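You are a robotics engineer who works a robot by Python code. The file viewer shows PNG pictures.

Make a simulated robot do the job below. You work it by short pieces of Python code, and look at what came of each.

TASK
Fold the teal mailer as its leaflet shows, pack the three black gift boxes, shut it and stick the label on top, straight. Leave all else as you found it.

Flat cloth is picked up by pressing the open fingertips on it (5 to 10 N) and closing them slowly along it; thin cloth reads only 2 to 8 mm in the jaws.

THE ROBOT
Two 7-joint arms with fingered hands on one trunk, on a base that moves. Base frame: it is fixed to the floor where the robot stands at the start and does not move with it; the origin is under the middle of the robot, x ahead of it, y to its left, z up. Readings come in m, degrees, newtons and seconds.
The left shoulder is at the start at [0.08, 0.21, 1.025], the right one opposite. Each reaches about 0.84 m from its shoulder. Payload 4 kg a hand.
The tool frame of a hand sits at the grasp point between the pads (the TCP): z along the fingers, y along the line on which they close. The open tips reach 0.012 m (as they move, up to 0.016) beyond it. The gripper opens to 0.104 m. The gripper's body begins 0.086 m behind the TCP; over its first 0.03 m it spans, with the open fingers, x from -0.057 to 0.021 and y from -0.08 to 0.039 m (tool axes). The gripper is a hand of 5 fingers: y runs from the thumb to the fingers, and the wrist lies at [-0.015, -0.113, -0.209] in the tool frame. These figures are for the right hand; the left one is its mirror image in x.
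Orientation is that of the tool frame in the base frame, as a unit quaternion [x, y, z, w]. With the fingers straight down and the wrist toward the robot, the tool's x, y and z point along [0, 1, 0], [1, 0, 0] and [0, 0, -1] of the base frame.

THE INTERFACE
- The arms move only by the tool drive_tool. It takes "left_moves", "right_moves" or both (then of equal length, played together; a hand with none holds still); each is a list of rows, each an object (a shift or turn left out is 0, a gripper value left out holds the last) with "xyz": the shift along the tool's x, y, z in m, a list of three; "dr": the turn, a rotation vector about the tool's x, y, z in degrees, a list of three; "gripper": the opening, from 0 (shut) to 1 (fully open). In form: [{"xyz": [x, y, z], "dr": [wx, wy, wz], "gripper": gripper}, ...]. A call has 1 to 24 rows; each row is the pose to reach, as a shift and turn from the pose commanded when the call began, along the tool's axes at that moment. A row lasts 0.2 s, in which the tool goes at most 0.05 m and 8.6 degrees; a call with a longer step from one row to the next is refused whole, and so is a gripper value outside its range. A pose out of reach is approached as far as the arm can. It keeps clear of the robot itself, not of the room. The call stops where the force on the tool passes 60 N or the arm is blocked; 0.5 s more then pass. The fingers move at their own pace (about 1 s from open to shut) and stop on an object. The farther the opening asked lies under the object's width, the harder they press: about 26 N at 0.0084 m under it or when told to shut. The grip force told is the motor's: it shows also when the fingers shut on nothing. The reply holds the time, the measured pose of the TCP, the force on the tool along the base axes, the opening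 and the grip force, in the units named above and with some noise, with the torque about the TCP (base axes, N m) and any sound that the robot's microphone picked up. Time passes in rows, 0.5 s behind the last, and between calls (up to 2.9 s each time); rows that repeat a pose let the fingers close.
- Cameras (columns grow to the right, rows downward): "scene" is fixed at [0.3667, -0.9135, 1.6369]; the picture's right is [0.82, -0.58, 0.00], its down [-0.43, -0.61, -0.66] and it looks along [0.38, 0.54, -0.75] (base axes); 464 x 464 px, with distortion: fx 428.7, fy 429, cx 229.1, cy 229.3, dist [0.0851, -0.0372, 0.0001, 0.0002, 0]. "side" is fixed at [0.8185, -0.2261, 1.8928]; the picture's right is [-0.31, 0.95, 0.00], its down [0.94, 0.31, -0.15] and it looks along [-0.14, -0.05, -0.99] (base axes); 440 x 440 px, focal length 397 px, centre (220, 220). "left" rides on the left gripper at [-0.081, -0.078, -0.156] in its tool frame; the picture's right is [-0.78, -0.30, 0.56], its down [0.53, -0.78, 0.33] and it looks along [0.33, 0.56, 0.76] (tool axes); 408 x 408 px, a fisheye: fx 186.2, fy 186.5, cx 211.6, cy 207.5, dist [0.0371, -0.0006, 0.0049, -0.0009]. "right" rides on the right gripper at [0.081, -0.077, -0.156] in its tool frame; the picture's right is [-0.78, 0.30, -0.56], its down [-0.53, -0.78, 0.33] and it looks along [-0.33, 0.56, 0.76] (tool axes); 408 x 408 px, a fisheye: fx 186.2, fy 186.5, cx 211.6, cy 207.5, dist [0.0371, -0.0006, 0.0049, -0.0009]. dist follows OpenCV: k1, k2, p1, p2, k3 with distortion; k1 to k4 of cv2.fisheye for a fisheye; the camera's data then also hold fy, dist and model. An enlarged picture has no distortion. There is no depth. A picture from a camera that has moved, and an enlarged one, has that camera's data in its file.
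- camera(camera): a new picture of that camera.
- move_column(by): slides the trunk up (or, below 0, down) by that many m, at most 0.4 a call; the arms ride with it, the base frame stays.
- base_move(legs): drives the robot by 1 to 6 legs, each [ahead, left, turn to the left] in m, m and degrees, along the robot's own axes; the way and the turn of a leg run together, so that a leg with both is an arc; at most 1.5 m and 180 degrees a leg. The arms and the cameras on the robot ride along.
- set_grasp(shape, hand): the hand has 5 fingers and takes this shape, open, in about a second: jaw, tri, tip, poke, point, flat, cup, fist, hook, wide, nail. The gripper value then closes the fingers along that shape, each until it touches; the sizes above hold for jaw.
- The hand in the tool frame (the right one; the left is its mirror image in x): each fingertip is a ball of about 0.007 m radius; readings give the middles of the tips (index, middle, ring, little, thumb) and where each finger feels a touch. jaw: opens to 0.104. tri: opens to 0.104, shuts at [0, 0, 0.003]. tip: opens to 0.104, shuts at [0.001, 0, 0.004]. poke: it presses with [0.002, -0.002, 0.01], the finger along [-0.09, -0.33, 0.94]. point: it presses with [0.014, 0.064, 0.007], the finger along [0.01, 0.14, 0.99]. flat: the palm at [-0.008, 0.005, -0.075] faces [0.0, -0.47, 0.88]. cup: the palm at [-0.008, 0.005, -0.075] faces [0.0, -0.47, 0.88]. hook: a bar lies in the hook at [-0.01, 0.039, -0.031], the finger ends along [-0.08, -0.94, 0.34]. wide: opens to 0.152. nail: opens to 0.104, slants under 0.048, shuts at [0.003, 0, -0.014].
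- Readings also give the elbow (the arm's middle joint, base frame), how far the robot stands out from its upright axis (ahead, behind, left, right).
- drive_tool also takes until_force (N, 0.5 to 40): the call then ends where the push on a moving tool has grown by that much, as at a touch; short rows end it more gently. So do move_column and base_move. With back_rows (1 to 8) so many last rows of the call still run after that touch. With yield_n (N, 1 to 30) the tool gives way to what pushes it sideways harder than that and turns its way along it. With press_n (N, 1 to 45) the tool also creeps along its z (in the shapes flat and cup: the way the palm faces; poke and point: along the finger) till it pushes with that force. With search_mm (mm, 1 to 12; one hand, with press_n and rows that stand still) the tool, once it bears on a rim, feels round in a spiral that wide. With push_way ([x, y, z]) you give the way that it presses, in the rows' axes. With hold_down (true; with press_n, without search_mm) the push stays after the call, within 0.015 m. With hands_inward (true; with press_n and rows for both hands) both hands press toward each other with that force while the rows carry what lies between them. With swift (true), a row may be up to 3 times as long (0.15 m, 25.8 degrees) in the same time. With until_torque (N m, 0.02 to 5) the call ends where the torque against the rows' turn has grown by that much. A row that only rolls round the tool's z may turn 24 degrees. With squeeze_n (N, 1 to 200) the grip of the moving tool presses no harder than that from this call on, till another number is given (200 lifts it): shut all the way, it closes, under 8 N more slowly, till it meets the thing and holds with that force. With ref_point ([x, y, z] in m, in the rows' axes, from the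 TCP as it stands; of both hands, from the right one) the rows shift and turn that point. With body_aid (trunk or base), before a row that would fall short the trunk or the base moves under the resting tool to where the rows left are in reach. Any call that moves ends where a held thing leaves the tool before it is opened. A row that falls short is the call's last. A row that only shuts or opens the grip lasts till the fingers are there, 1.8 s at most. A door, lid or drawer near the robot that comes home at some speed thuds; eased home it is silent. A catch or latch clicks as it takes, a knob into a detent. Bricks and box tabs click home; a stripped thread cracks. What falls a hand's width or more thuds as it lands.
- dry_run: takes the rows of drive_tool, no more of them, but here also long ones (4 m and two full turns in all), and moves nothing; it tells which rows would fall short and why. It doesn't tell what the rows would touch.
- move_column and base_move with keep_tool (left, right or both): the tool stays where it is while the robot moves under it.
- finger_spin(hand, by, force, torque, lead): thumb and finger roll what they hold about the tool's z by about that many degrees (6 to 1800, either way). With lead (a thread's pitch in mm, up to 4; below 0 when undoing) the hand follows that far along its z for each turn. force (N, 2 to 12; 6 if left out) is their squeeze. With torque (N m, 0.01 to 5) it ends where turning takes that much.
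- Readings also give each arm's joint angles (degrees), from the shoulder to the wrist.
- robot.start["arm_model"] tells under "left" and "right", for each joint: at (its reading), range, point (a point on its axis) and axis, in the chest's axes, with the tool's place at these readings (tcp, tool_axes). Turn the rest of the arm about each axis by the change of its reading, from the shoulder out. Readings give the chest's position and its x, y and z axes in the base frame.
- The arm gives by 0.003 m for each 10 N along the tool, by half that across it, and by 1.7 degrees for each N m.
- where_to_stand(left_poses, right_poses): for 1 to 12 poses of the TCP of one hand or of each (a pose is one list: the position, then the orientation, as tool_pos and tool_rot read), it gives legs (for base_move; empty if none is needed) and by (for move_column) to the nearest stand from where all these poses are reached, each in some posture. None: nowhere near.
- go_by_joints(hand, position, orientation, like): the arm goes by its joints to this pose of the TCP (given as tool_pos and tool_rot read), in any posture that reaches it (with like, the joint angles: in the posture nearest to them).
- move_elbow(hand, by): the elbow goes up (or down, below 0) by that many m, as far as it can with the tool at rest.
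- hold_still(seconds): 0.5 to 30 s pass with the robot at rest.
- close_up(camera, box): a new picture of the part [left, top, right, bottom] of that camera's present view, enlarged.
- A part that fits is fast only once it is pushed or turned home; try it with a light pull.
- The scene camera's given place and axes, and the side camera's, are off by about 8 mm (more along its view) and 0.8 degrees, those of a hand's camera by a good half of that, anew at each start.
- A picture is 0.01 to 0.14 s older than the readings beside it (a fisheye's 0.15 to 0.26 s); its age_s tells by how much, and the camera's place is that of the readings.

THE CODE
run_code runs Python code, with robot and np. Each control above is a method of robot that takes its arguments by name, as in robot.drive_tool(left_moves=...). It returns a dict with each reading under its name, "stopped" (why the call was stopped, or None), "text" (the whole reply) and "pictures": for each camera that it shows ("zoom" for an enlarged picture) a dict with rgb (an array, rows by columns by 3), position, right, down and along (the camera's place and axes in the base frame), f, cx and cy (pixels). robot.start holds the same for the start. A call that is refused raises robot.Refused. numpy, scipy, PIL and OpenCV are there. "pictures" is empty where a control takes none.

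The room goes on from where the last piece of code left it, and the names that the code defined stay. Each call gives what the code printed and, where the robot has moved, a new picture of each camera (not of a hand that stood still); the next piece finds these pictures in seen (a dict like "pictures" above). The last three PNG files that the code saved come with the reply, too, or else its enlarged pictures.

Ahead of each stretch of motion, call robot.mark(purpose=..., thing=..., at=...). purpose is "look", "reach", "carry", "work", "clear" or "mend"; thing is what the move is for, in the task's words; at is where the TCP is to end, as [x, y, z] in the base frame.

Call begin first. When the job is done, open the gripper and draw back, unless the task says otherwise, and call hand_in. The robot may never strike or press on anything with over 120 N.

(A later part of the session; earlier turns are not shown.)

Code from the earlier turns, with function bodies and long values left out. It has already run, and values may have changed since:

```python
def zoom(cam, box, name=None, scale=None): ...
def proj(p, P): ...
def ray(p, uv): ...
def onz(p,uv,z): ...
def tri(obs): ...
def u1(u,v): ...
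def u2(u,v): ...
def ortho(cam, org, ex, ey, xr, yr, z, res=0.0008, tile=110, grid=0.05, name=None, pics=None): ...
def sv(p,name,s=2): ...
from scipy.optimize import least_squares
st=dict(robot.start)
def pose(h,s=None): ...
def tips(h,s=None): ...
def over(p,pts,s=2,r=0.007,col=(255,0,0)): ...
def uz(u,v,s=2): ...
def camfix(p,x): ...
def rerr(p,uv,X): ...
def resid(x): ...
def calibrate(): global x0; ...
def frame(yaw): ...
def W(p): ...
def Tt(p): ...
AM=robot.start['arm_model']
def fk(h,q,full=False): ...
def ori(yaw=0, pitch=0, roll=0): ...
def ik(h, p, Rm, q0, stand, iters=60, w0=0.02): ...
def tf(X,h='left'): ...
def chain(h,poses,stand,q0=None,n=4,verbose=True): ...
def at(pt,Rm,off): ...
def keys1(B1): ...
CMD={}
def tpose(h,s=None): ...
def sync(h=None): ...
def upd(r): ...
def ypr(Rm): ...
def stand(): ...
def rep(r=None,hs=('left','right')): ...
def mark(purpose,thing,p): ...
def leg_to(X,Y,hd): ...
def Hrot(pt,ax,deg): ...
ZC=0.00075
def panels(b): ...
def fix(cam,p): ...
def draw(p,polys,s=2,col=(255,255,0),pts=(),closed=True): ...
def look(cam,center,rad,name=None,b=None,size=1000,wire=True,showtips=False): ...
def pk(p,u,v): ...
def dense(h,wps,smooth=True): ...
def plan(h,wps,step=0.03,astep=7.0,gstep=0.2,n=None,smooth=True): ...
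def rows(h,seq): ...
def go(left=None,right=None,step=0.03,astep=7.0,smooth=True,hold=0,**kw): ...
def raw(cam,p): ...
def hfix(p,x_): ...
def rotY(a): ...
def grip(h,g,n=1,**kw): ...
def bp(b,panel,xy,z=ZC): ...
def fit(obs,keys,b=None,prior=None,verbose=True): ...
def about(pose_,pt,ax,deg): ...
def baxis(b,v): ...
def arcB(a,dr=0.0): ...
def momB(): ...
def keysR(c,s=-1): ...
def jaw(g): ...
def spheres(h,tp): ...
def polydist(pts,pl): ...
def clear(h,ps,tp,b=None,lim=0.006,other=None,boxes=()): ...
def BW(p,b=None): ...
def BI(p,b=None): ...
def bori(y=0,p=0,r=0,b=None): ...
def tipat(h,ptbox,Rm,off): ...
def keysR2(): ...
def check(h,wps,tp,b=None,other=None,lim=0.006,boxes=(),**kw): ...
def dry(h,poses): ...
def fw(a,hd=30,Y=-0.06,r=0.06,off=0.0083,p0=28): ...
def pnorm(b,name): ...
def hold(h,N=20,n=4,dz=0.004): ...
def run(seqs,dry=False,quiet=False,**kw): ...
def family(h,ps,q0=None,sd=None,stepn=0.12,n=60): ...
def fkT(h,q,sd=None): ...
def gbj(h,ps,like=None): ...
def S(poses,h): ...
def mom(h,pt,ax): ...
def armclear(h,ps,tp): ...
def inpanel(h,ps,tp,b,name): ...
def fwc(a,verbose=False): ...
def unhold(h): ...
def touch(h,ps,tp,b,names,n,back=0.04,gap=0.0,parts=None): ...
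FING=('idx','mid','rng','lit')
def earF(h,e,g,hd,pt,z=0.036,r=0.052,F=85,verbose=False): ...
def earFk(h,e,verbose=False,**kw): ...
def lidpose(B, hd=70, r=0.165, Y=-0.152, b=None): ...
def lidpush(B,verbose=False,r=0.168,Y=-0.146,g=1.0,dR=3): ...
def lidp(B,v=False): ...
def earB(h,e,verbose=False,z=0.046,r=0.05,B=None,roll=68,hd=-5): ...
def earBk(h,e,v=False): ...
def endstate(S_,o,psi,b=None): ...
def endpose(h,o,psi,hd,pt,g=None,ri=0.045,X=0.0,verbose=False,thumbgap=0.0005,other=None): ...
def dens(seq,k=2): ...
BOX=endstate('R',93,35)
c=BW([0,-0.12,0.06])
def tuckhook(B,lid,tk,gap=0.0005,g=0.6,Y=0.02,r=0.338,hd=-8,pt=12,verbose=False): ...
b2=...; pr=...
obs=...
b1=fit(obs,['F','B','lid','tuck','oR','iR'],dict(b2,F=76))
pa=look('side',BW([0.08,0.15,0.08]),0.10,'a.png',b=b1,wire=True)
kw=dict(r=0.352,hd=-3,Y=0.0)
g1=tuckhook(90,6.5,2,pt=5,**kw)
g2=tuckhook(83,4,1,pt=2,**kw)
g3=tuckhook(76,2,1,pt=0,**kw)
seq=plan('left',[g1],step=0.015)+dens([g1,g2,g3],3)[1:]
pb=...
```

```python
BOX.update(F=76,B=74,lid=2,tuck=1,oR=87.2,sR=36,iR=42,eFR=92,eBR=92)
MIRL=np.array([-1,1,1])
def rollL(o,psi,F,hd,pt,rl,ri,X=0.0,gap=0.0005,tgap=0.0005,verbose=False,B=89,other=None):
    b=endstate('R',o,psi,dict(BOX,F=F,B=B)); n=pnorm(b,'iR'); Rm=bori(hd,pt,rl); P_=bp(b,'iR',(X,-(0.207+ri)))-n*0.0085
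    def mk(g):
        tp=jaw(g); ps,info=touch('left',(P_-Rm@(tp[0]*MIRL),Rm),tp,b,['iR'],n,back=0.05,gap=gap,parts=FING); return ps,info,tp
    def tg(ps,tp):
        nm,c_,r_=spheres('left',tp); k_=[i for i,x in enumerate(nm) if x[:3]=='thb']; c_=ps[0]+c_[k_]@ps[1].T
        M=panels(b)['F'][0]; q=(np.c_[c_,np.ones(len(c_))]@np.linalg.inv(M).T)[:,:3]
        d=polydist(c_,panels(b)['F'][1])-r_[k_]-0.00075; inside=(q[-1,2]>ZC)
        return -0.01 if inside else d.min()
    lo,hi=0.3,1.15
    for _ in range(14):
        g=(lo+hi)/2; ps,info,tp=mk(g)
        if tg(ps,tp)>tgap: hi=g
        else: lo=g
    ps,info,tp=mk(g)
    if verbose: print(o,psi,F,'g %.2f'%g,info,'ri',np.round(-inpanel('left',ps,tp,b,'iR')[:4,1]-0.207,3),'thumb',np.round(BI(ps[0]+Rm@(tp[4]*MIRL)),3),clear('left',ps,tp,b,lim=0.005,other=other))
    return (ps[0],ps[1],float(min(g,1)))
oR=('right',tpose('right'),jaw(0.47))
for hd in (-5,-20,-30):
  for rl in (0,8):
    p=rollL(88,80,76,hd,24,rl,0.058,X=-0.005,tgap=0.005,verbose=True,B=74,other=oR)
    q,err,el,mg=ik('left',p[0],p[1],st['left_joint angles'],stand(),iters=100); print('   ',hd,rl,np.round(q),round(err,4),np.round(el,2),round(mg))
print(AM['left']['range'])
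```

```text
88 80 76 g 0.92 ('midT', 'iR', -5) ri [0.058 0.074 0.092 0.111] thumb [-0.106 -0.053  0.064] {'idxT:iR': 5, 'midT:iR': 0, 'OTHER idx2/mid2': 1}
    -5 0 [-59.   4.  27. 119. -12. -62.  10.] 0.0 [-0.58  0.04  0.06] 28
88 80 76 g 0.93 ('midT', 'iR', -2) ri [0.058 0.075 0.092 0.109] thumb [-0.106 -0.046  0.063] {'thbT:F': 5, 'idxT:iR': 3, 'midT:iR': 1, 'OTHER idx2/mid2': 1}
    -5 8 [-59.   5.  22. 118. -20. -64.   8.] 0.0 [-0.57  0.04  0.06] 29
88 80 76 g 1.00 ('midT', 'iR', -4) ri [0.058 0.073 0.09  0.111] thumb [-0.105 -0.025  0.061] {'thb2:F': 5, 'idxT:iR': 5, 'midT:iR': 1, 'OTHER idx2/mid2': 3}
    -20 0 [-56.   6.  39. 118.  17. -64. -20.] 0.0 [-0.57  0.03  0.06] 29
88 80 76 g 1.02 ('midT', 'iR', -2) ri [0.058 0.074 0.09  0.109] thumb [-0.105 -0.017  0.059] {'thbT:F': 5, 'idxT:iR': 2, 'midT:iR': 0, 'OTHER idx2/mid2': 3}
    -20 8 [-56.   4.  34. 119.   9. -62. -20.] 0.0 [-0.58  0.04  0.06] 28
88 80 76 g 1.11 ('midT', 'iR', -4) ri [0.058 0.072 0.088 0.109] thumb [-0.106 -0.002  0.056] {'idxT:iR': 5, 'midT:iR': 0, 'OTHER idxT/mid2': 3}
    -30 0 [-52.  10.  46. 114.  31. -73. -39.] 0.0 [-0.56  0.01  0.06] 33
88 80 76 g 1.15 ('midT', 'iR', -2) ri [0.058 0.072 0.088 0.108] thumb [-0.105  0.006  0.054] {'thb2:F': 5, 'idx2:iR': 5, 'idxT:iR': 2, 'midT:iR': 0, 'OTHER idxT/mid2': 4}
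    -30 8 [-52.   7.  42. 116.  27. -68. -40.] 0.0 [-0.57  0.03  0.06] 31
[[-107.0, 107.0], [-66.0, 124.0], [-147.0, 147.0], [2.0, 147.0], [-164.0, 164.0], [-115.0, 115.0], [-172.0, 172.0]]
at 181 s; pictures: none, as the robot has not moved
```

```python
for X in (-0.036,-0.042):
  for hd,rl in ((-8,6),(-18,6),(-18,-6)):
    p=rollL(88,80,76,hd,26,rl,0.045,X=X,tgap=0.006,verbose=True,B=74,other=oR)
    q,err,el,mg=ik('left',p[0],p[1],st['left_joint angles'],stand(),iters=100); print('   ',X,hd,rl,np.round(q),round(err,4),np.round(el,2),round(mg))
def cornerR(B,o,Xt=0.005,zt=0.055,Yf=-0.098,gapB=0.0005,gapo=0.0005,rl=82,psi=90,verbose=False,other=None):
    b=endstate('R',o,psi,dict(BOX,B=B,lid=2,F=88))
    Tt_=bp(b,'oR',(Xt,-(0.1225+zt)))-pnorm(b,'oR')*(0.00775+gapo)
    def mk(v):
        hd,g=v; Rm=bori(hd,0,rl); tp=jaw(g); return (Tt_-Rm@tp[4],Rm),tp
    def res(v):
        ps,tp=mk(v); q=inpanel('right',ps,tp,b,'B'); return [(-q[:3,2].max()+ZC-0.00775-gapB)*1000,(q[0,1]-Yf)*1000]
    s=least_squares(res,[20,0.7],x_scale=[10,0.1]); ps,tp=mk(s.x)
    if verbose: print(B,o,'hd %.0f g %.2f'%tuple(s.x),np.round(inpanel('right',ps,tp,b,'B')[:4],3).tolist(),clear('right',ps,tp,b,lim=0.006,other=other))
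    return (ps[0],ps[1],float(s.x[1]))
for rl in (90,80):
  for zt in (0.05,0.06):
    p0_=cornerR(74,88,Xt=0.012,zt=zt,rl=rl,gapB=0.005,gapo=0.003,verbose=True); p=cornerR(89,89,zt=zt,rl=rl,verbose=True)
    q,err,el,mg=ik('right',p[0],p[1],st['right_joint angles'],stand(),iters=150); print('   ',rl,zt,np.round(p[0],3),np.round(q),round(err,4),np.round(el,2),round(mg))
```

```text
88 80 76 g 0.65 ('midT', 'iR', -3) ri [0.045 0.062 0.079 0.096] thumb [-0.108 -0.06   0.07 ] {'idxT:iR': 3, 'midT:iR': 1, 'rngT:iR': 3, 'OTHER idx2/idx2': 4}
    -0.036 -8 6 [-60.  -0.  21. 121. -18. -61.  10.] 0.0 [-0.59  0.06  0.06] 26
88 80 76 g 0.69 ('midT', 'iR', -2) ri [0.045 0.061 0.077 0.096] thumb [-0.108 -0.046  0.068] {'idxT:iR': 3, 'midT:iR': 1, 'rngT:iR': 3, 'OTHER idx2/idx2': 5}
    -0.036 -18 6 [-58.  -1.  29. 122.   3. -58.  -9.] 0.0 [-0.59  0.07  0.06] 25
88 80 76 g 0.68 ('rngT', 'iR', -7) ri [0.045 0.06  0.077 0.097] thumb [-0.109 -0.055  0.072] {'midT:iR': 2, 'rngT:iR': 1, 'OTHER idx2/idx2': 4}
    -0.036 -18 -6 [-59.   0.  37. 121.  16. -60.  -8.] 0.0 [-0.59  0.06  0.06] 26
88 80 76 g 0.59 ('midT', 'iR', -3) ri [0.045 0.062 0.079 0.096] thumb [-0.109 -0.061  0.072] {'idxT:iR': 3, 'midT:iR': 0, 'rngT:iR': 3, 'OTHER idx2/idx2': 9}
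    -0.042 -8 6 [-60.  -0.  20. 122. -18. -61.  11.] 0.0 [-0.59  0.07  0.06] 25
88 80 76 g 0.63 ('midT', 'iR', -2) ri [0.045 0.061 0.077 0.096] thumb [-0.109 -0.048  0.07 ] {'idxT:iR': 3, 'midT:iR': 1, 'rngT:iR': 3, 'OTHER idx2/idx2': 10}
    -0.042 -18 6 [-58.  -2.  29. 122.   2. -58.  -8.] 0.0 [-0.59  0.07  0.06] 25
88 80 76 g 0.62 ('rngT', 'iR', -7) ri [0.045 0.06  0.077 0.097] thumb [-0.109 -0.056  0.074] {'midT:iR': 2, 'rngT:iR': 1, 'OTHER idx2/idx2': 9}
    -0.042 -18 -6 [-60.  -0.  37. 122.  15. -60.  -8.] 0.0 [-0.59  0.06  0.06] 25
74 88 hd 21 g 0.82 [[0.138, -0.098, -0.012], [0.122, -0.097, -0.016], [0.106, -0.101, -0.023], [0.093, -0.118, -0.032]] {'idxT:B': 4, 'thbT:oR': 3, 'lit2:table': -1, 'litT:table': 0}
89 89 hd 22 g 0.70 [[0.133, -0.098, -0.008], [0.115, -0.097, -0.008], [0.099, -0.101, -0.01], [0.084, -0.117, -0.015]] {'idx2:B': 4, 'idxT:B': 0, 'mid2:B': 5, 'midT:B': 0, 'rngT:B': 3, 'thbT:oR': 0, 'lit2:table': -1, 'litT:table': 0}
    90 0.05 [-0.12  -0.256  0.051] [  5.  19.  16.  62.  87. -78. -10.] 0.0 [-0.5  -0.37  0.07] 37
74 88 hd 21 g 0.85 [[0.148, -0.098, -0.012], [0.132, -0.097, -0.016], [0.116, -0.101, -0.023], [0.103, -0.118, -0.031]] {'idxT:B': 4, 'idxT:lid': 6, 'thbT:oR': 3}
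89 89 hd 22 g 0.70 [[0.143, -0.098, -0.007], [0.125, -0.097, -0.008], [0.109, -0.101, -0.01], [0.094, -0.117, -0.015]] {'idx2:B': 4, 'idxT:B': 0, 'mid2:B': 5, 'midT:B': 0, 'rngT:B': 3, 'thbT:oR': 0}
    90 0.06 [-0.12  -0.256  0.061] [  5.  19.  16.  64.  87. -78.  -8.] 0.0 [-0.5  -0.37  0.07] 37
74 88 hd 20 g 0.82 [[0.138, -0.098, -0.012], [0.122, -0.1, -0.017], [0.107, -0.106, -0.025], [0.097, -0.126, -0.033]] {'idxT:B': 5, 'thbT:oR': 3, 'litT:table': 5}
89 89 hd 21 g 0.70 [[0.132, -0.098, -0.007], [0.115, -0.1, -0.009], [0.1, -0.106, -0.012], [0.088, -0.125, -0.018]] {'idx2:B': 3, 'idxT:B': 0, 'midT:B': 1, 'rngT:B': 5, 'thbT:oR': 0, 'lit2:table': 5, 'litT:table': 4}
    80 0.05 [-0.12  -0.256  0.051] [  6.  18.  13.  70.  78. -76.  -7.] 0.0 [-0.5  -0.37  0.07] 39
74 88 hd 20 g 0.85 [[0.148, -0.098, -0.012], [0.132, -0.1, -0.017], [0.118, -0.106, -0.025], [0.108, -0.126, -0.033]] {'idxT:B': 5, 'thbT:oR': 3}
89 89 hd 21 g 0.70 [[0.142, -0.098, -0.008], [0.125, -0.1, -0.009], [0.11, -0.106, -0.012], [0.098, -0.125, -0.018]] {'idx2:B': 3, 'idxT:B': 0, 'midT:B': 1, 'rngT:B': 5, 'thbT:oR': 0}
    80 0.06 [-0.12  -0.256  0.061] [  7.  18.  13.  72.  78. -76.  -5.] 0.0 [-0.5  -0.37  0.07] 39
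at 181 s; pictures: none, as the robot has not moved
```

```python
sync('left')
HO=rollL(88,82,76,-12,30,8,0.045,X=-0.042,tgap=0.006,verbose=True,B=74,other=oR)
p0,R0_=CMD['left']
up=bori(0,0)@[0,0,-1.0]
wl=[(p0+[0,0,0.042]+bori(0,0)@[0,0.01,0],R0_,0.6),(BW([0.03,-0.02,0.305]),bori(-5,6,0),0.6),(BW([-0.06,-0.055,0.19]),bori(-10,22,6),HO[2]),(HO[0]+[0,0,0.04],HO[1],HO[2]),HO]
bnow=dict(BOX,B=75.5)
check('left',wl,None,b=bnow,other=oR,lim=0.008)
okL=go(left=wl,dry=True)
_=chain('left',[w[:2] for w in wl],stand())
print([armclear('left',w[:2],jaw(0.6)) for w in wl])
CR0=cornerR(74,88,Xt=0.008,zt=0.058,rl=82,gapB=0.006,gapo=0.004,verbose=True); CR1=cornerR(89,89,Xt=0.003,zt=0.058,rl=82,verbose=True)
sync('right'); p1,R1_=CMD['right']
wr=[(BW(BI(p1)+[0,-0.03,0.012]),bori(86,25,4),0.55),(BW([0.005,-0.195,0.085]),bori(58,14,42),0.72),(CR0[0]-CR0[1][:,2]*0.055,bori(28,2,78),CR0[2]),CR0]
check('right',wr,None,b=endstate('R',88,82),other=('left',HO[:2],jaw(HO[2])),lim=0.008)
okR=go(right=wr,dry=True)
_=chain('right',[w[:2] for w in wr],stand())
```

```text
88 82 76 g 0.61 ('midT', 'iR', -1) ri [0.045 0.062 0.078 0.095] thumb [-0.107 -0.053  0.064] {'idxT:iR': 2, 'midT:iR': 0, 'rngT:iR': 4, 'OTHER idx2/idx2': 11}
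  9 {'OTHER idxT/idx1': 32}
  10 {'OTHER idxT/idx1': 14}
  11 {'OTHER idx2/idx2': 10}
  12 {'thbT:F': 6, 'idx2:iR': 3, 'idxT:iR': -3, 'mid2:iR': 1, 'midT:iR': -5, 'rng2:iR': 4, 'rngT:iR': -2, 'OTHER idx2/idx2': 11}
13 rows; dry: ['every row is in reach']
left [-0.021 -0.17   0.317] q [-35.  85.  31.  57. -32. -97. -15.] err 0.0000 elbow [-0.34 -0.13  0.31] margin 18
left [-0.108 -0.158  0.305] q [ -53.   79.   43.   89.  -44. -100.  -30.] err 0.0000 elbow [-0.41 -0.19  0.28] margin 15
left [-0.204 -0.165  0.19 ] q [-81.  38.  56. 125. -22. -83. -28.] err 0.0000 elbow [-0.56 -0.13  0.11] margin 22
left [-0.221 -0.169  0.126] q [-76.   1.  41. 126. -11. -60.   1.] err 0.0000 elbow [-0.59  0.06  0.06] margin 21
left [-0.221 -0.169  0.086] q [-65.  -6.  28. 122. -14. -51.   8.] err 0.0000 elbow [-0.6   0.09  0.06] margin 25
[('cam', np.float64(0.283)), ('idxT', np.float64(0.26)), ('idx1', np.float64(0.197)), ('cam', np.float64(0.175)), ('cam', np.float64(0.162))]
74 88 hd 20 g 0.89 [[0.146, -0.098, -0.013], [0.13, -0.099, -0.018], [0.115, -0.105, -0.026], [0.105, -0.125, -0.033]] {'idxT:B': 5, 'thbT:oR': 4}
89 89 hd 21 g 0.72 [[0.14, -0.098, -0.007], [0.123, -0.1, -0.008], [0.107, -0.105, -0.012], [0.095, -0.123, -0.017]] {'idx2:B': 3, 'idxT:B': 0, 'midT:B': 1, 'rngT:B': 4, 'thbT:oR': 0}
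  0 {'OTHER idx2/idx2': 27}
  1 {'OTHER idx2/idx2': 40}
  10 {'idx1:dR': 6, 'idx2:dR': 5}
  11 {'idx2:dR': 1, 'idxT:dR': 3}
  15 {'idx2:B': 7, 'idxT:B': 5, 'idxT:lid': 8, 'thbT:oR': 4}
16 rows; dry: ['every row is in reach']
right [-0.184 -0.269  0.102] q [  15.   24.   -2.   95.   64. -100.  -57.] err 0.0000 elbow [-0.47 -0.4   0.08] margin 15
right [-0.183 -0.318  0.085] q [ 30.  26. -10.  85.  68. -99. -22.] err 0.0000 elbow [-0.48 -0.43  0.08] margin 16
right [-0.106 -0.316  0.066] q [ 28.  29.  -9.  60.  85. -83.  -8.] err 0.0000 elbow [-0.47 -0.43  0.08] margin 32
right [-0.108 -0.262  0.059] q [ 23.  19. -10.  68.  88. -70.  -5.] err 0.0000 elbow [-0.5  -0.4   0.07] margin 45
at 181 s; pictures: scene, side
```

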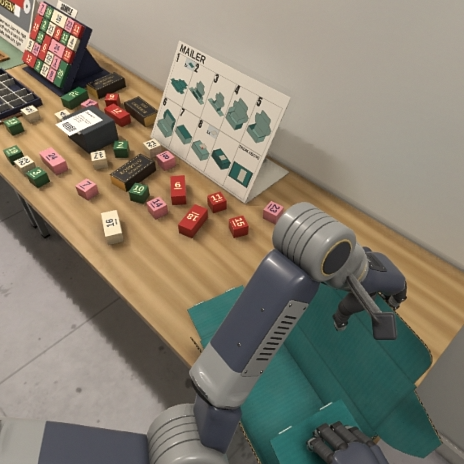

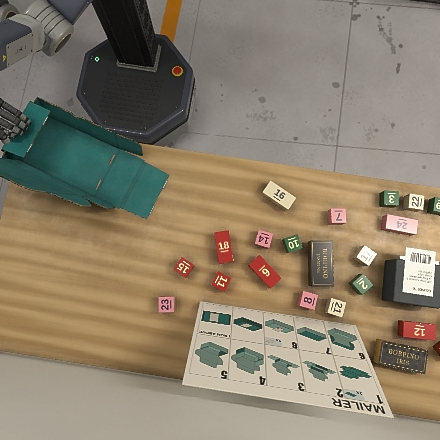

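```python
mark('reach','inner wall and front wall of the mailer',HO[0])
wl[3]=(HO[0]+[0,0,0.03],HO[1],HO[2])
r=go(left=wl[:4]); sync('left')
print(np.round(BI(tpose('left')[0]),4),np.round(BI(HO[0]),4))
if not r.get('failed'):
    r=go(left=[HO],step=0.015); rep(hs=['right'])
b1=endstate('R',88,82)
pa=look('side',c,0.15,'a.png',b=b1,showtips=True); pl=look('left',BW([-0.03,-0.08,0.07]),0.13,'b.png',b=b1,showtips=True); pr=look('right',c,0.12,'c.png',b=b1)
```

```text
t 184.1 stopped: None ['right_touch: [-, [-0.0105, 0.0305, 0.012], -, -, -]', "left joints allow a turn about the tool's z of: [90.0, -220.0]"]
   left [-0.2209 -0.172   0.1158] [-28.5  30.1   7.8] F [ 0.5 -0.4 -0.3] open 0.0649 ff 0.0 q [-67, -2, 30, 125, -12, -58, 4]
[-0.0738 -0.0663  0.1158] [-0.0749 -0.0634  0.0858]
t 185.2 stopped: None ['left_touch: [-, [0.0156, 0.0391, 0.0127], -, -, -]', "left joints allow a turn about the tool's z of: [100.0, -230.0]"]
   left [-0.2206 -0.1664  0.0855] [-28.6  29.8   8.2] F [ 0.   0.  -0.3] open 0.0652 ff 0.1 q [-67, -7, 29, 122, -14, -51, 8]
t 185.2 stopped: None ['left_touch: [-, [0.0156, 0.0391, 0.0127], -, -, -]', "left joints allow a turn about the tool's z of: [100.0, -230.0]"]
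   right [-0.1762 -0.2383  0.0913] [73.3 26.3  0.5] F [-0.8 -0.5  0.6] open 0.0484 ff 0.0 q [6, 24, 5, 93, 62, -98, -63]
at 185 s; pictures: scene, left, side, a.png, b.png, c.png
```

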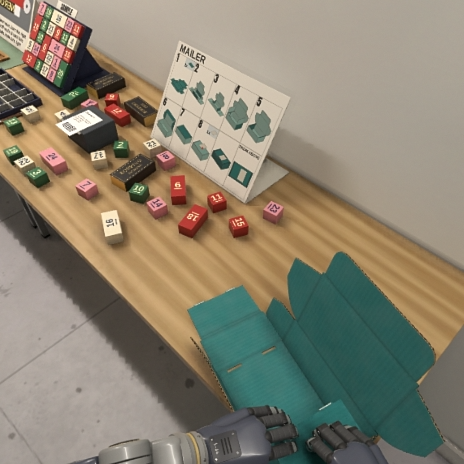

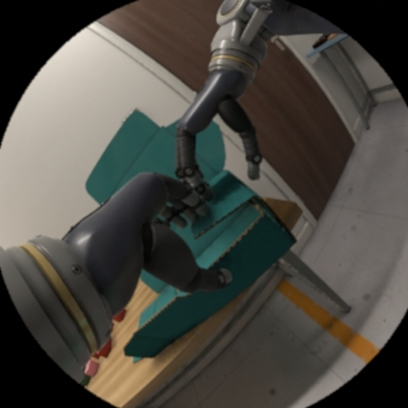

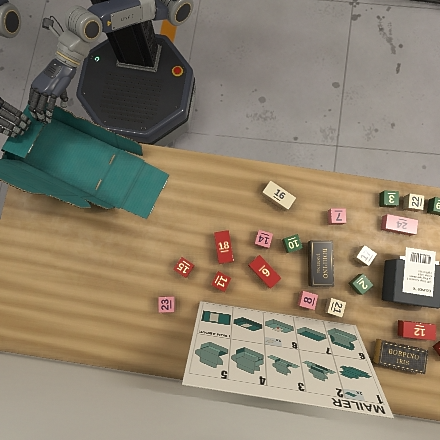

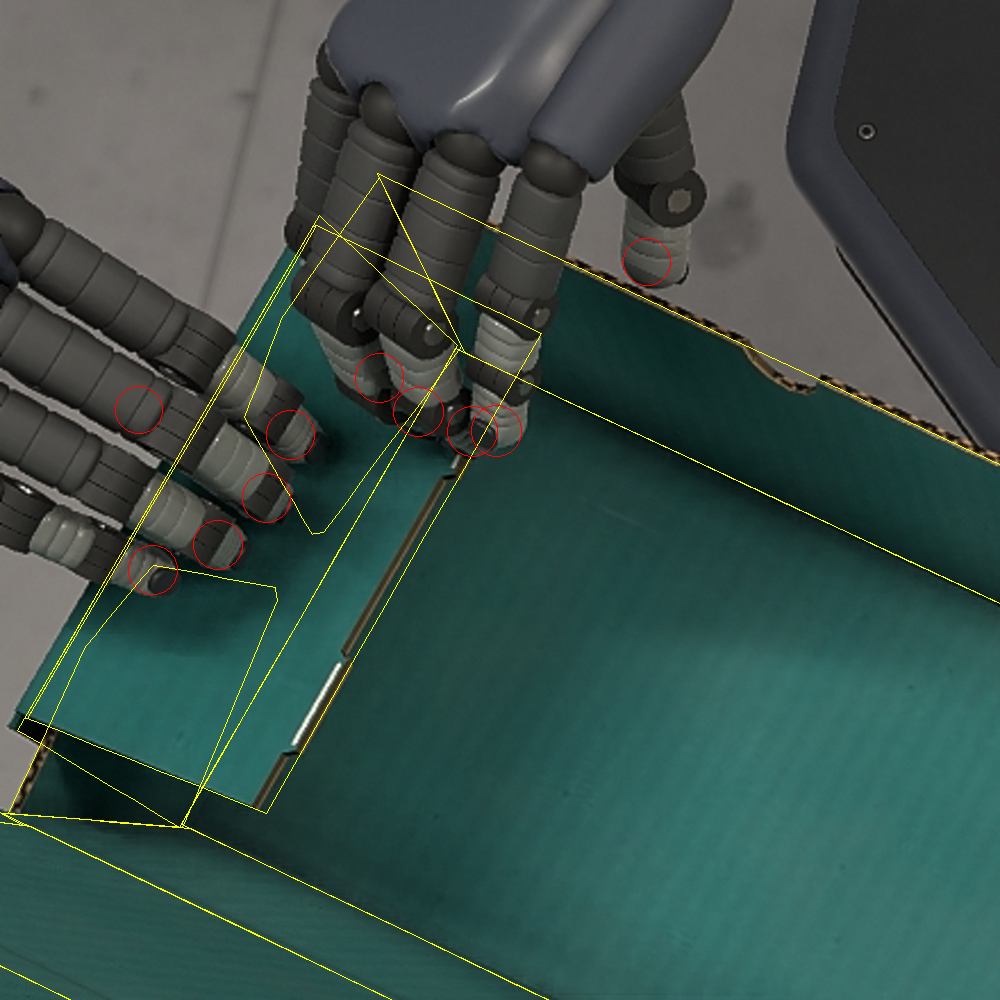

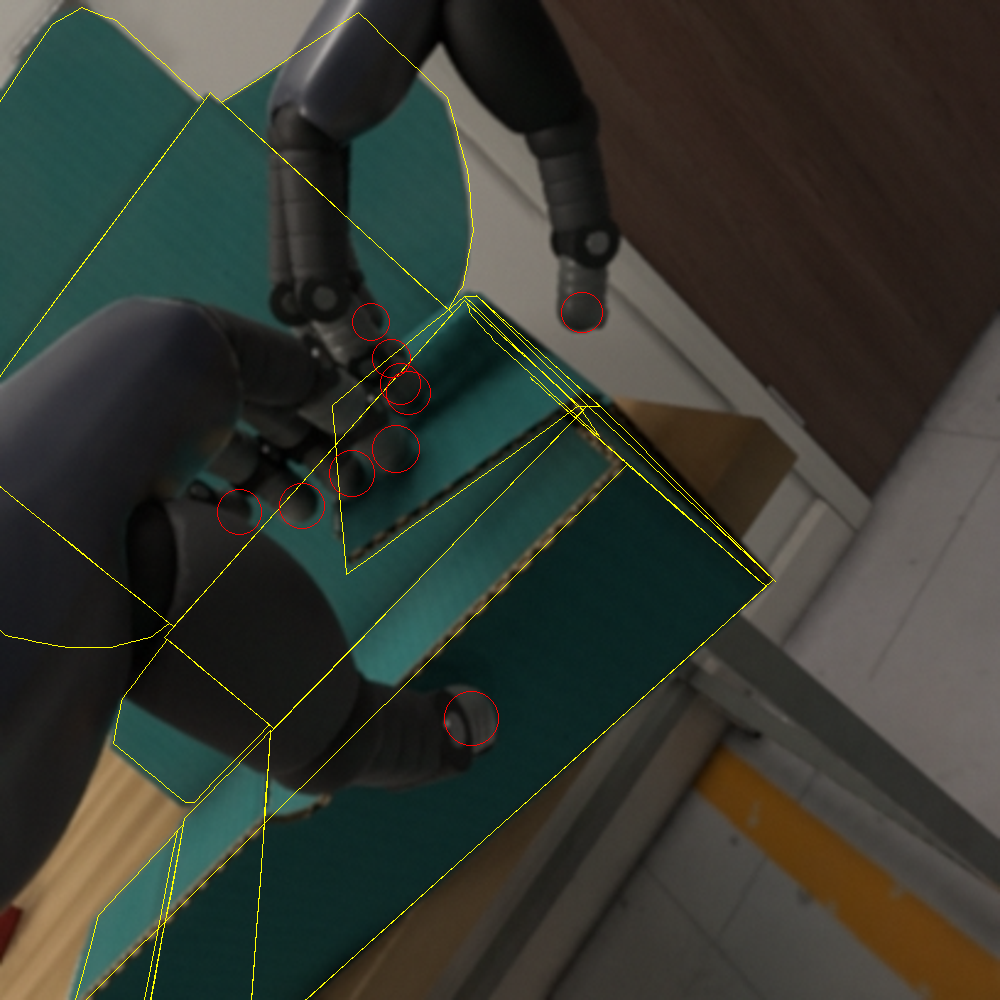

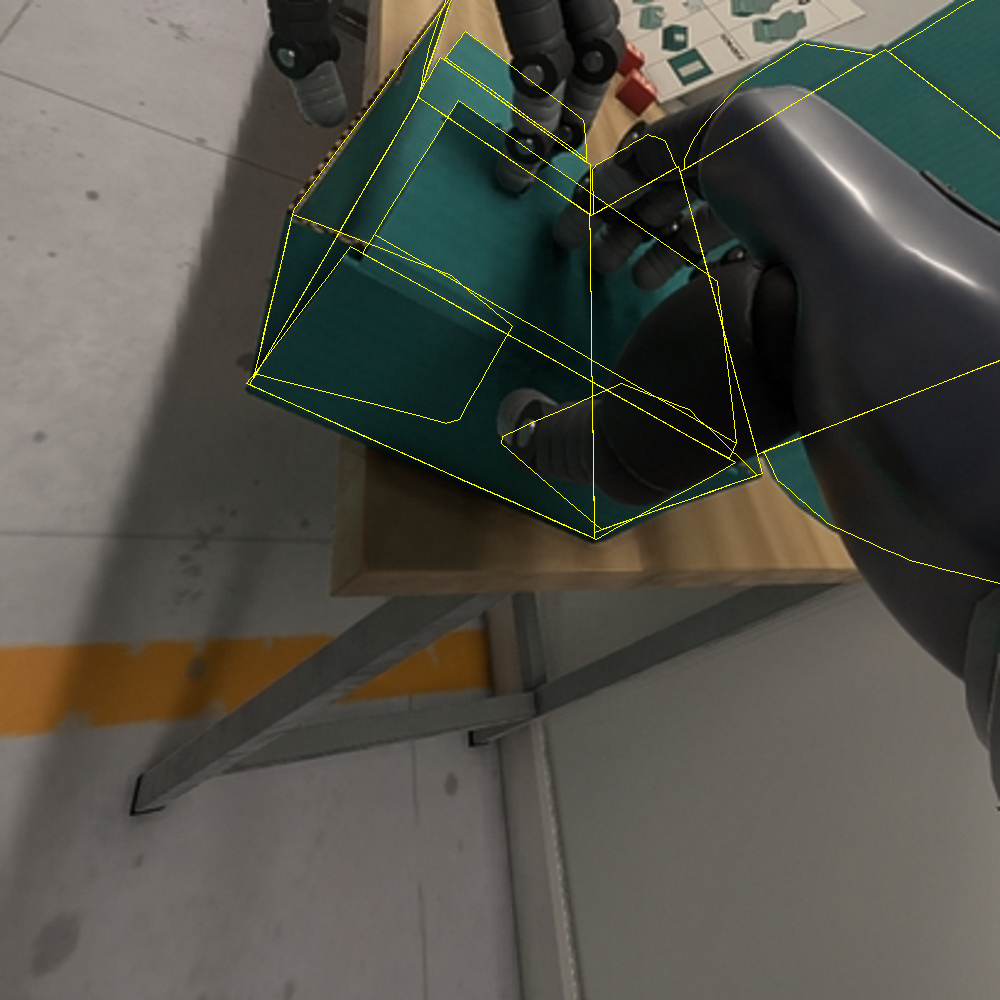

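```python
sync('right'); p1,R1_=CMD['right']
wr=[(BW(BI(p1)+[0,-0.03,0.01]),bori(86,25,4),0.55),(BW([0.0,-0.2,0.072]),bori(58,14,42),0.72),(CR0[0]-CR0[1][:,2]*0.06+[0,0,-0.016],bori(28,2,80),CR0[2]),(CR0[0]-CR0[1][:,2]*0.022+[0,0,-0.005],CR0[1],CR0[2])]
check('right',wr+[CR0],None,b=endstate('R',88,80),other=('left',tpose('left'),jaw(0.61)),lim=0.008)
if go(right=wr+[CR0],dry=True):
    mark('reach','back wall and end wall of the mailer',CR0[0])
    r=go(right=wr); sync('right'); print(np.round(tpose('right')[0]-wr[-1][0],4))
    b1=endstate('R',88,80)
    pa=look('side',c,0.17,'a.png',b=b1,showtips=True); pb=look('scene',BW([0.05,-0.11,0.06]),0.13,'b.png',b=b1,showtips=True); pr=look('right',BW([0.05,-0.11,0.06]),0.12,'c.png',b=b1,showtips=True)
```

```text
0 {'OTHER idx2/idx2': 27}
  15 {'idx2:B': 7, 'idxT:B': 5, 'idxT:lid': 8, 'thbT:oR': 4}
16 rows; dry: ['every row is in reach']
t 189.3 stopped: None ['left_touch: [-, [0.0147, 0.0386, 0.0119], -, -, -]', "right joints allow a turn about the tool's z of: [130.0, -60.0]"]
   right [-0.1069 -0.2877  0.0564] [ 2.6 -0.4 81.9] F [-0.6  0.2  0.1] open 0.0916 ff 0.0 q [4, 22, 25, 66, 75, -82, -8]
[ 0.0004 -0.0039 -0.0003]
at 189 s; pictures: scene, right, side, a.png, b.png, c.png
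```

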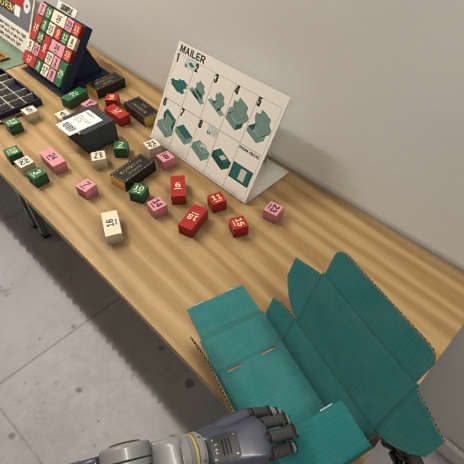

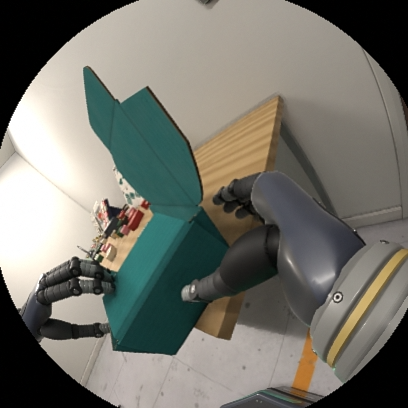

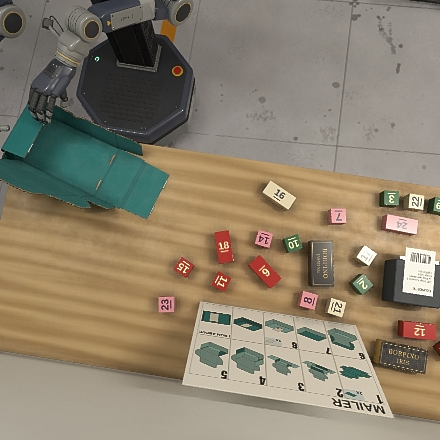

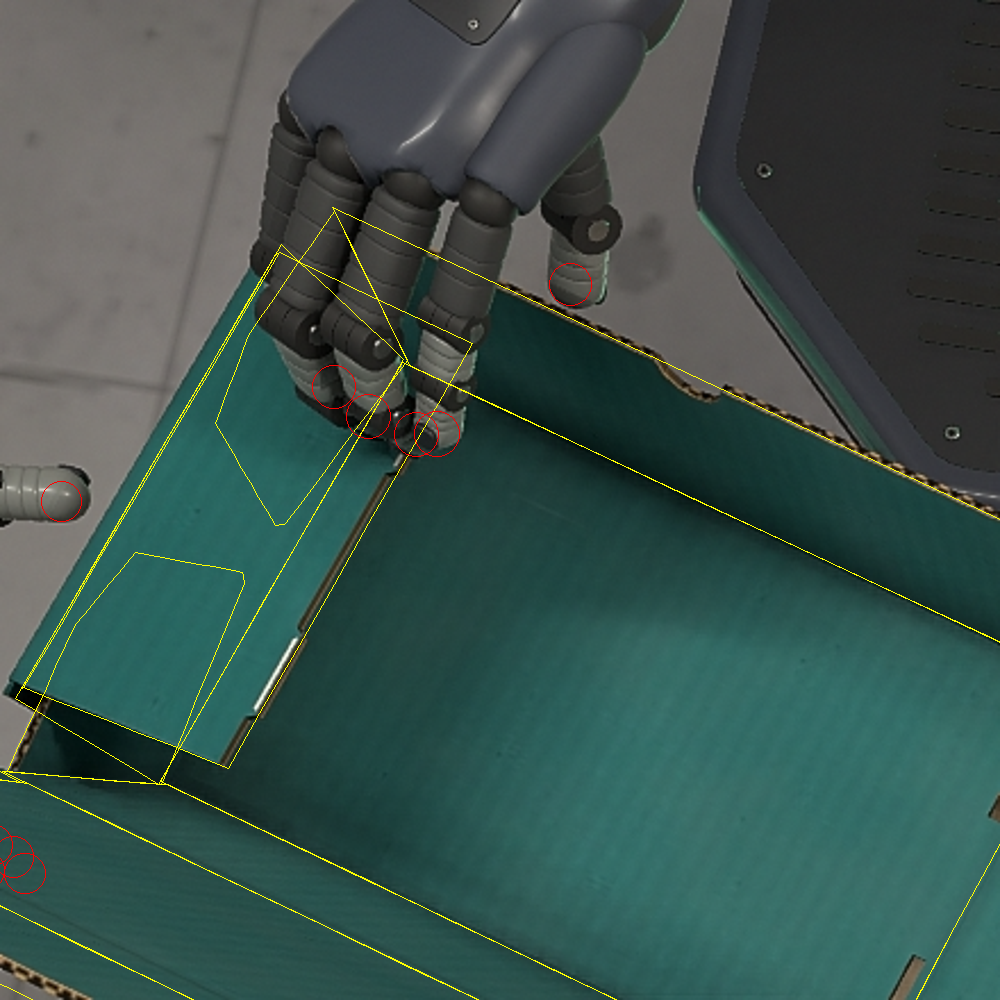

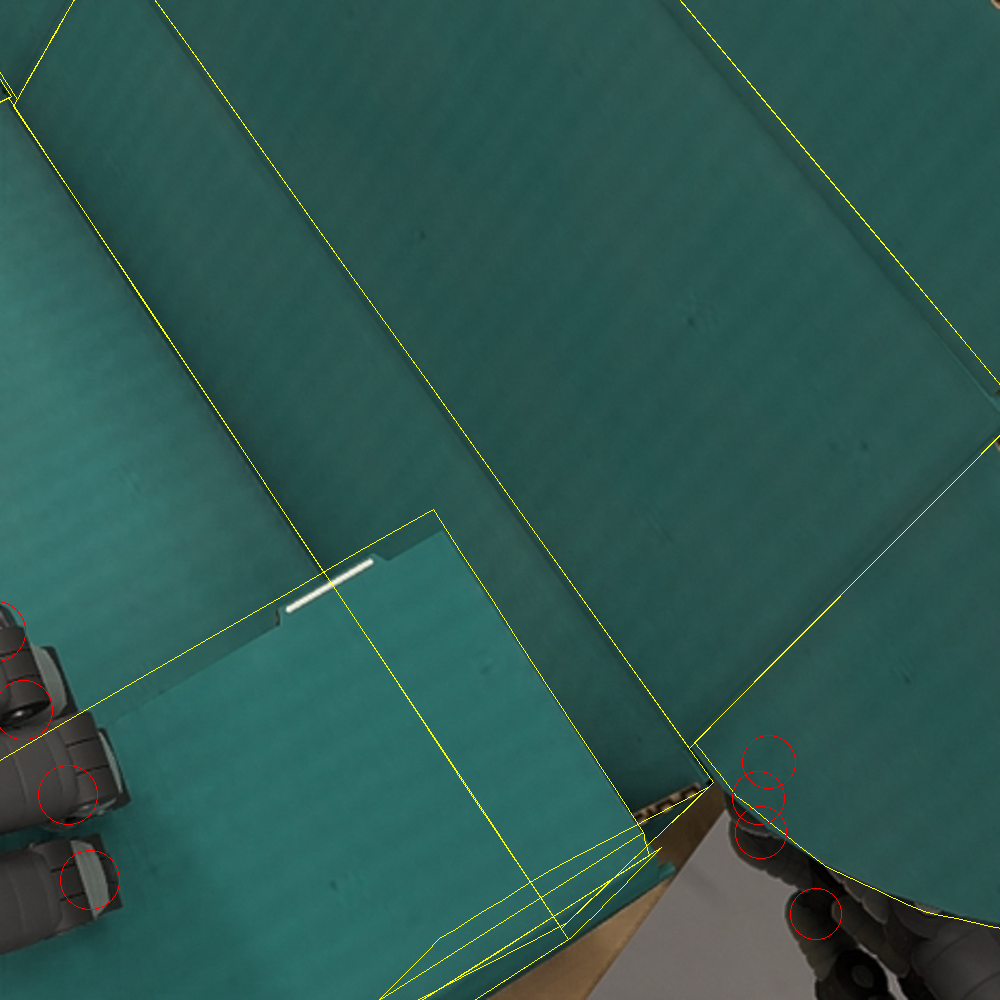

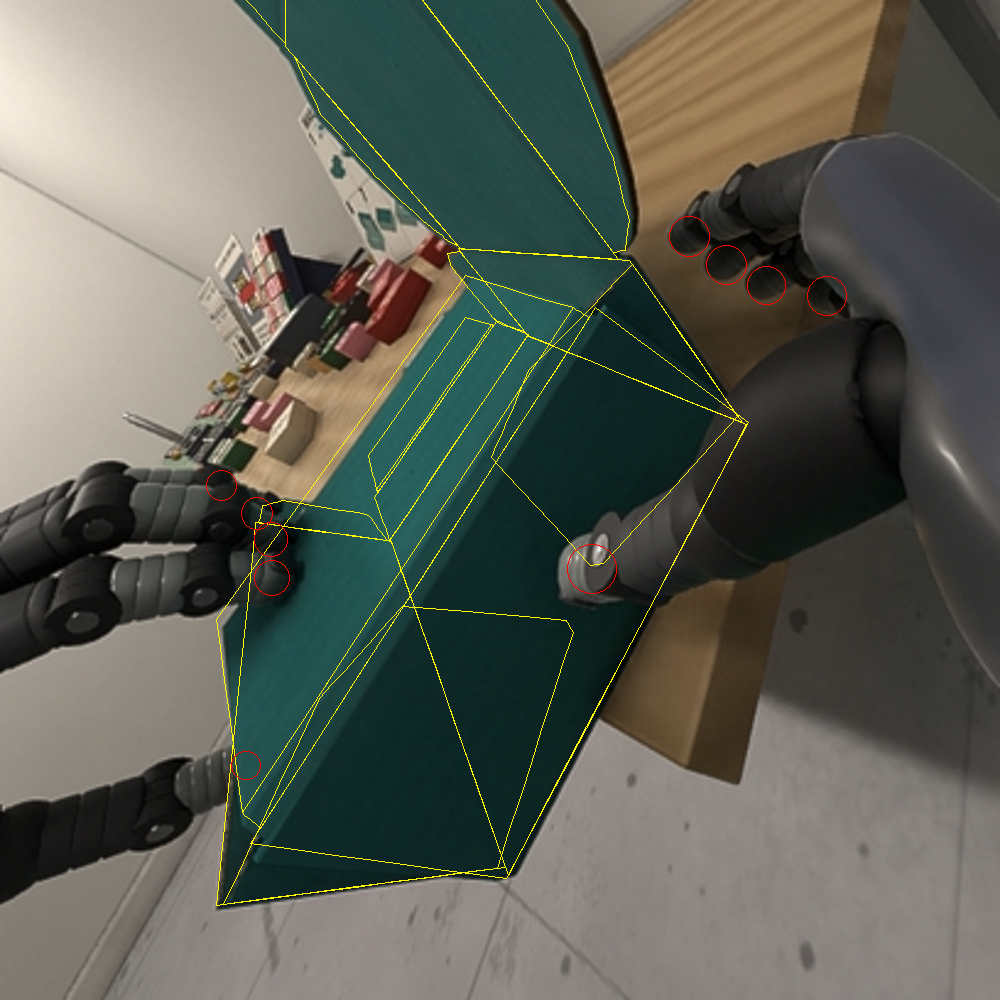

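```python
CRo=('right',CR1[:2],jaw(CR1[2]))
KL=[(88.5,83,89,-12,29,8,0.045,-0.021),(89,95,89,-12,25,9,0.046,-0.017),(89,110,89,-12,20,11,0.047,-0.012),(89,125,89,-12,15,13,0.047,-0.008),(89.5,140,89,-12,10,16,0.047,-0.004),(89.5,155,89,-12,5,19,0.047,-0.002),(90,168,89,-12,1,21,0.047,0),(90,178,89,-12,-2,22,0.047,0)]
seqL=[rollL(*k,verbose=True,other=CRo) for k in KL]
for p in seqL: print(np.round(BI(p[0]),4),round(p[2],2),np.round(BI(p[0]+(jaw(p[2])*MIRL)@p[1].T)[:,2] if False else (p[0]+(jaw(p[2])*MIRL)@p[1].T)[:,2],3))
_=chain('left',[w[:2] for w in seqL],stand())
print(go(left=seqL,dry=True))
```

```text
88.5 83 89 g 0.61 ('midT', 'iR', -1) ri [0.045 0.062 0.078 0.095] thumb [-0.086 -0.052  0.064] {'thbT:F': 0, 'idxT:iR': 1, 'midT:iR': 1, 'rngT:iR': 5}
89 95 89 g 0.63 ('idxT', 'iR', 0) ri [0.046 0.062 0.077 0.09 ] thumb [-0.086 -0.047  0.057] {'thb2:F': 5, 'thbT:F': 1, 'idxT:iR': 0, 'midT:iR': 4}
89 110 89 g 0.65 ('idxT', 'iR', 0) ri [0.047 0.062 0.074 0.08 ] thumb [-0.086 -0.045  0.05 ] {'thb2:F': 4, 'thbT:F': 0, 'idxT:iR': 0}
89 125 89 g 0.67 ('idxT', 'iR', 0) ri [0.047 0.059 0.067 0.066] thumb [-0.086 -0.047  0.044] {'thb2:F': 3, 'thbT:F': 1, 'idx2:iR': 4, 'idxT:iR': 0}
89.5 140 89 g 0.69 ('idxT', 'iR', 0) ri [0.047 0.054 0.057 0.049] thumb [-0.086 -0.053  0.039] {'thb2:F': 3, 'thbT:F': 0, 'idx2:iR': 2, 'idxT:iR': 0, 'OTHER idx2/thbT': 30}
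89.5 155 89 g 0.70 ('idx2', 'iR', -1) ri [0.047 0.049 0.047 0.032] thumb [-0.086 -0.062  0.038] {'thb2:F': 2, 'thbT:F': 0, 'idx1:sR': 1, 'idx1:iR': 1, 'idx2:iR': 1, 'idxT:iR': 2, 'OTHER idx2/thbT': 17}
90 168 89 g 0.71 ('idx1', 'iR', -14) ri [0.047 0.045 0.038 0.019] thumb [-0.086 -0.061  0.04 ] {'thb1:F': 4, 'thb2:F': 2, 'thbT:F': 1, 'idx1:sR': 1, 'idx1:iR': 1, 'idx2:iR': 3, 'OTHER idx1/thbT': 16}
90 178 89 g 0.71 ('idx1', 'iR', -24) ri [0.047 0.042 0.032 0.011] thumb [-0.086 -0.06   0.04 ] {'thb1:F': 2, 'thb2:F': 1, 'thbT:F': 1, 'idx1:sR': 1, 'idx1:iR': 1, 'OTHER idx1/thbT': 15}
[-0.0541 -0.0622  0.0849] 0.61 [0.1   0.102 0.108 0.124 0.064]
[-0.0518 -0.0574  0.0763] 0.63 [0.089 0.091 0.098 0.114 0.057]
[-0.049  -0.0557  0.0662] 0.65 [0.076 0.078 0.086 0.103 0.05 ]
[-0.0468 -0.0588  0.057 ] 0.67 [0.063 0.066 0.074 0.093 0.044]
[-0.0445 -0.0647  0.0489] 0.69 [0.051 0.055 0.064 0.084 0.039]
[-0.0433 -0.0735  0.0439] 0.7 [0.042 0.047 0.057 0.077 0.038]
[-0.0422 -0.0712  0.043 ] 0.71 [0.039 0.044 0.054 0.075 0.04 ]
[-0.042  -0.0692  0.0402] 0.71 [0.034 0.039 0.049 0.071 0.04 ]
left [-0.201 -0.174  0.085] q [-62.  -1.  28. 118. -11. -52.   2.] err 0.0000 elbow [-0.59  0.07  0.06] margin 29
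left [-0.197 -0.17   0.076] q [-57.   2.  24. 117. -10. -57.  -1.] err 0.0000 elbow [-0.58  0.05  0.06] margin 30
left [-0.194 -0.169  0.066] q [-54.   6.  20. 114. -13. -63.  -2.] err 0.0000 elbow [-0.57  0.04  0.06] margin 33
left [-0.193 -0.173  0.057] q [-52.  10.  17. 111. -16. -69.  -3.] err 0.0000 elbow [-0.55  0.02  0.06] margin 36
left [-0.192 -0.179  0.049] q [-52.  14.  14. 107. -21. -74.  -2.] err 0.0000 elbow [-0.54  0.01  0.06] margin 40
left [-0.194 -0.188  0.044] q [-53.  19.  12. 102. -26. -80.  -1.] err 0.0000 elbow [-0.53 -0.01  0.07] margin 35
left [-0.192 -0.186  0.043] q [-53.  22.  12.  99. -28. -84.  -2.] err 0.0000 elbow [-0.52 -0.03  0.07] margin 31
left [-0.191 -0.184  0.04 ] q [-54.  24.  14.  96. -30. -86.  -3.] err 0.0000 elbow [-0.51 -0.04  0.08] margin 29
6 rows; dry: ['every row is in reach']
True
at 189 s; pictures: scene, side
```

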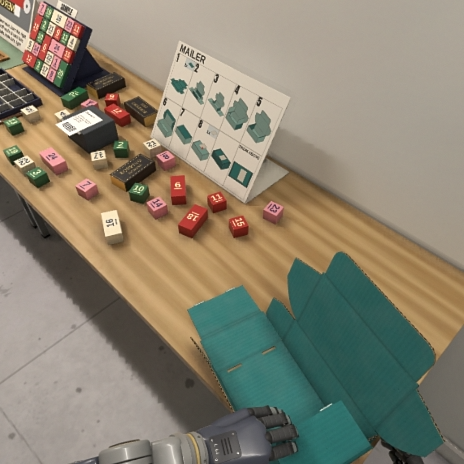

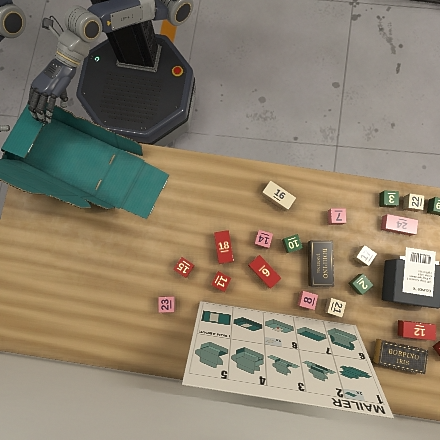

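```python
KL=[(88.5,83,89,-12,29,8,0.045,-0.021),(89,95,89,-12,25,5,0.046,-0.017),(89,110,89,-12,20,0,0.047,-0.012),(89,125,89,-12,15,-6,0.047,-0.008),(89.5,140,89,-12,10,-12,0.047,-0.004),(89.5,155,89,-12,6,-17,0.047,-0.002),(90,168,89,-12,2,-20,0.047,0),(90,178,89,-12,-1,-21,0.047,0)]
seqL=[rollL(*k,verbose=True,other=CRo) for k in KL]
for p in seqL: print(np.round(BI(p[0]),4),round(p[2],2),np.round((p[0]+(jaw(p[2])*MIRL)@p[1].T)[:,2],3))
_=chain('left',[w[:2] for w in seqL],stand())
print(go(left=seqL,dry=True))
```

```text
88.5 83 89 g 0.61 ('midT', 'iR', -1) ri [0.045 0.062 0.078 0.095] thumb [-0.086 -0.052  0.064] {'thbT:F': 0, 'idxT:iR': 1, 'midT:iR': 1, 'rngT:iR': 5}
89 95 89 g 0.62 ('idxT', 'iR', 0) ri [0.046 0.062 0.078 0.092] thumb [-0.086 -0.049  0.057] {'thb2:F': 5, 'thbT:F': 1, 'idxT:iR': 0, 'midT:iR': 3}
89 110 89 g 0.64 ('idxT', 'iR', 0) ri [0.047 0.063 0.077 0.087] thumb [-0.086 -0.05   0.049] {'thb2:F': 4, 'thbT:F': 1, 'idxT:iR': 0}
89 125 89 g 0.65 ('idxT', 'iR', 0) ri [0.047 0.062 0.074 0.081] thumb [-0.086 -0.054  0.042] {'thb2:F': 3, 'thbT:F': 1, 'idxT:iR': 0}
89.5 140 89 g 0.68 ('idxT', 'iR', 0) ri [0.047 0.061 0.071 0.073] thumb [-0.086 -0.06   0.036] {'thb2:F': 2, 'thbT:F': 0, 'idx2:iR': 4, 'idxT:iR': 1, 'OTHER idx2/thbT': 36}
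89.5 155 89 g 0.69 ('idxT', 'iR', 0) ri [0.047 0.059 0.067 0.065] thumb [-0.086 -0.068  0.032] {'thb1:F': 2, 'thb2:F': 1, 'thbT:F': 1, 'idx2:iR': 3, 'idxT:iR': 0, 'OTHER idx2/thbT': 29}
90 168 89 g 0.77 ('idxT', 'iR', 0) ri [0.047 0.057 0.062 0.055] thumb [-0.092 -0.074  0.031] {'thb1:F': 0, 'thb2:F': 3, 'idx2:iR': 2, 'idxT:iR': 0, 'OTHER idx2/thbT': 22}
90 178 89 g 0.81 ('idxT', 'iR', 0) ri [0.047 0.054 0.057 0.047] thumb [-0.095 -0.079  0.033] {'thb1:F': 0, 'thb2:F': 3, 'idxT:eFR': 4, 'idx2:eBR': 4, 'idxT:eBR': 4, 'idx2:iR': 1, 'idxT:iR': 0, 'OTHER idx2/thbT': 15}
[-0.0541 -0.0622  0.0849] 0.61 [0.1   0.102 0.108 0.124 0.064]
[-0.0518 -0.0583  0.0759] 0.62 [0.089 0.09  0.095 0.111 0.057]
[-0.0489 -0.0577  0.0651] 0.64 [0.076 0.075 0.079 0.094 0.049]
[-0.0466 -0.0612  0.0551] 0.65 [0.063 0.061 0.063 0.077 0.042]
[-0.0442 -0.0667  0.0461] 0.68 [0.051 0.047 0.048 0.06  0.036]
[-0.0429 -0.075   0.039 ] 0.69 [0.042 0.036 0.035 0.047 0.032]
[-0.0448 -0.0824  0.0352] 0.77 [0.036 0.029 0.027 0.038 0.031]
[-0.0463 -0.0891  0.0343] 0.81 [0.033 0.026 0.024 0.035 0.033]
left [-0.201 -0.174  0.085] q [-62.  -1.  28. 118. -11. -52.   2.] err 0.0000 elbow [-0.59  0.07  0.06] margin 29
left [-0.197 -0.171  0.076] q [-56.   2.  25. 117.  -6. -57.  -1.] err 0.0000 elbow [-0.58  0.05  0.06] margin 30
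left [-0.195 -0.171  0.065] q [-51.   6.  24. 114.  -0. -63.  -3.] err 0.0000 elbow [-0.57  0.04  0.06] margin 33
left [-0.193 -0.175  0.055] q [-47.  10.  24. 111.   6. -69.  -4.] err 0.0000 elbow [-0.55  0.02  0.06] margin 36
left [-0.193 -0.181  0.046] q [-44.  14.  24. 107.  11. -74.  -4.] err 0.0000 elbow [-0.54  0.01  0.06] margin 40
left [-0.194 -0.189  0.039] q [-41.  16.  24. 103.  15. -78.  -4.] err 0.0000 elbow [-0.53  0.    0.06] margin 37
left [-0.198 -0.196  0.035] q [-38.  19.  22. 100.  17. -82.  -3.] err 0.0000 elbow [-0.51 -0.    0.07] margin 33
left [-0.201 -0.202  0.034] q [-37.  21.  20.  98.  17. -84.  -2.] err 0.0000 elbow [-0.5  -0.01  0.07] margin 31
7 rows; dry: ['every row is in reach']
True
at 189 s; pictures: scene, side
```

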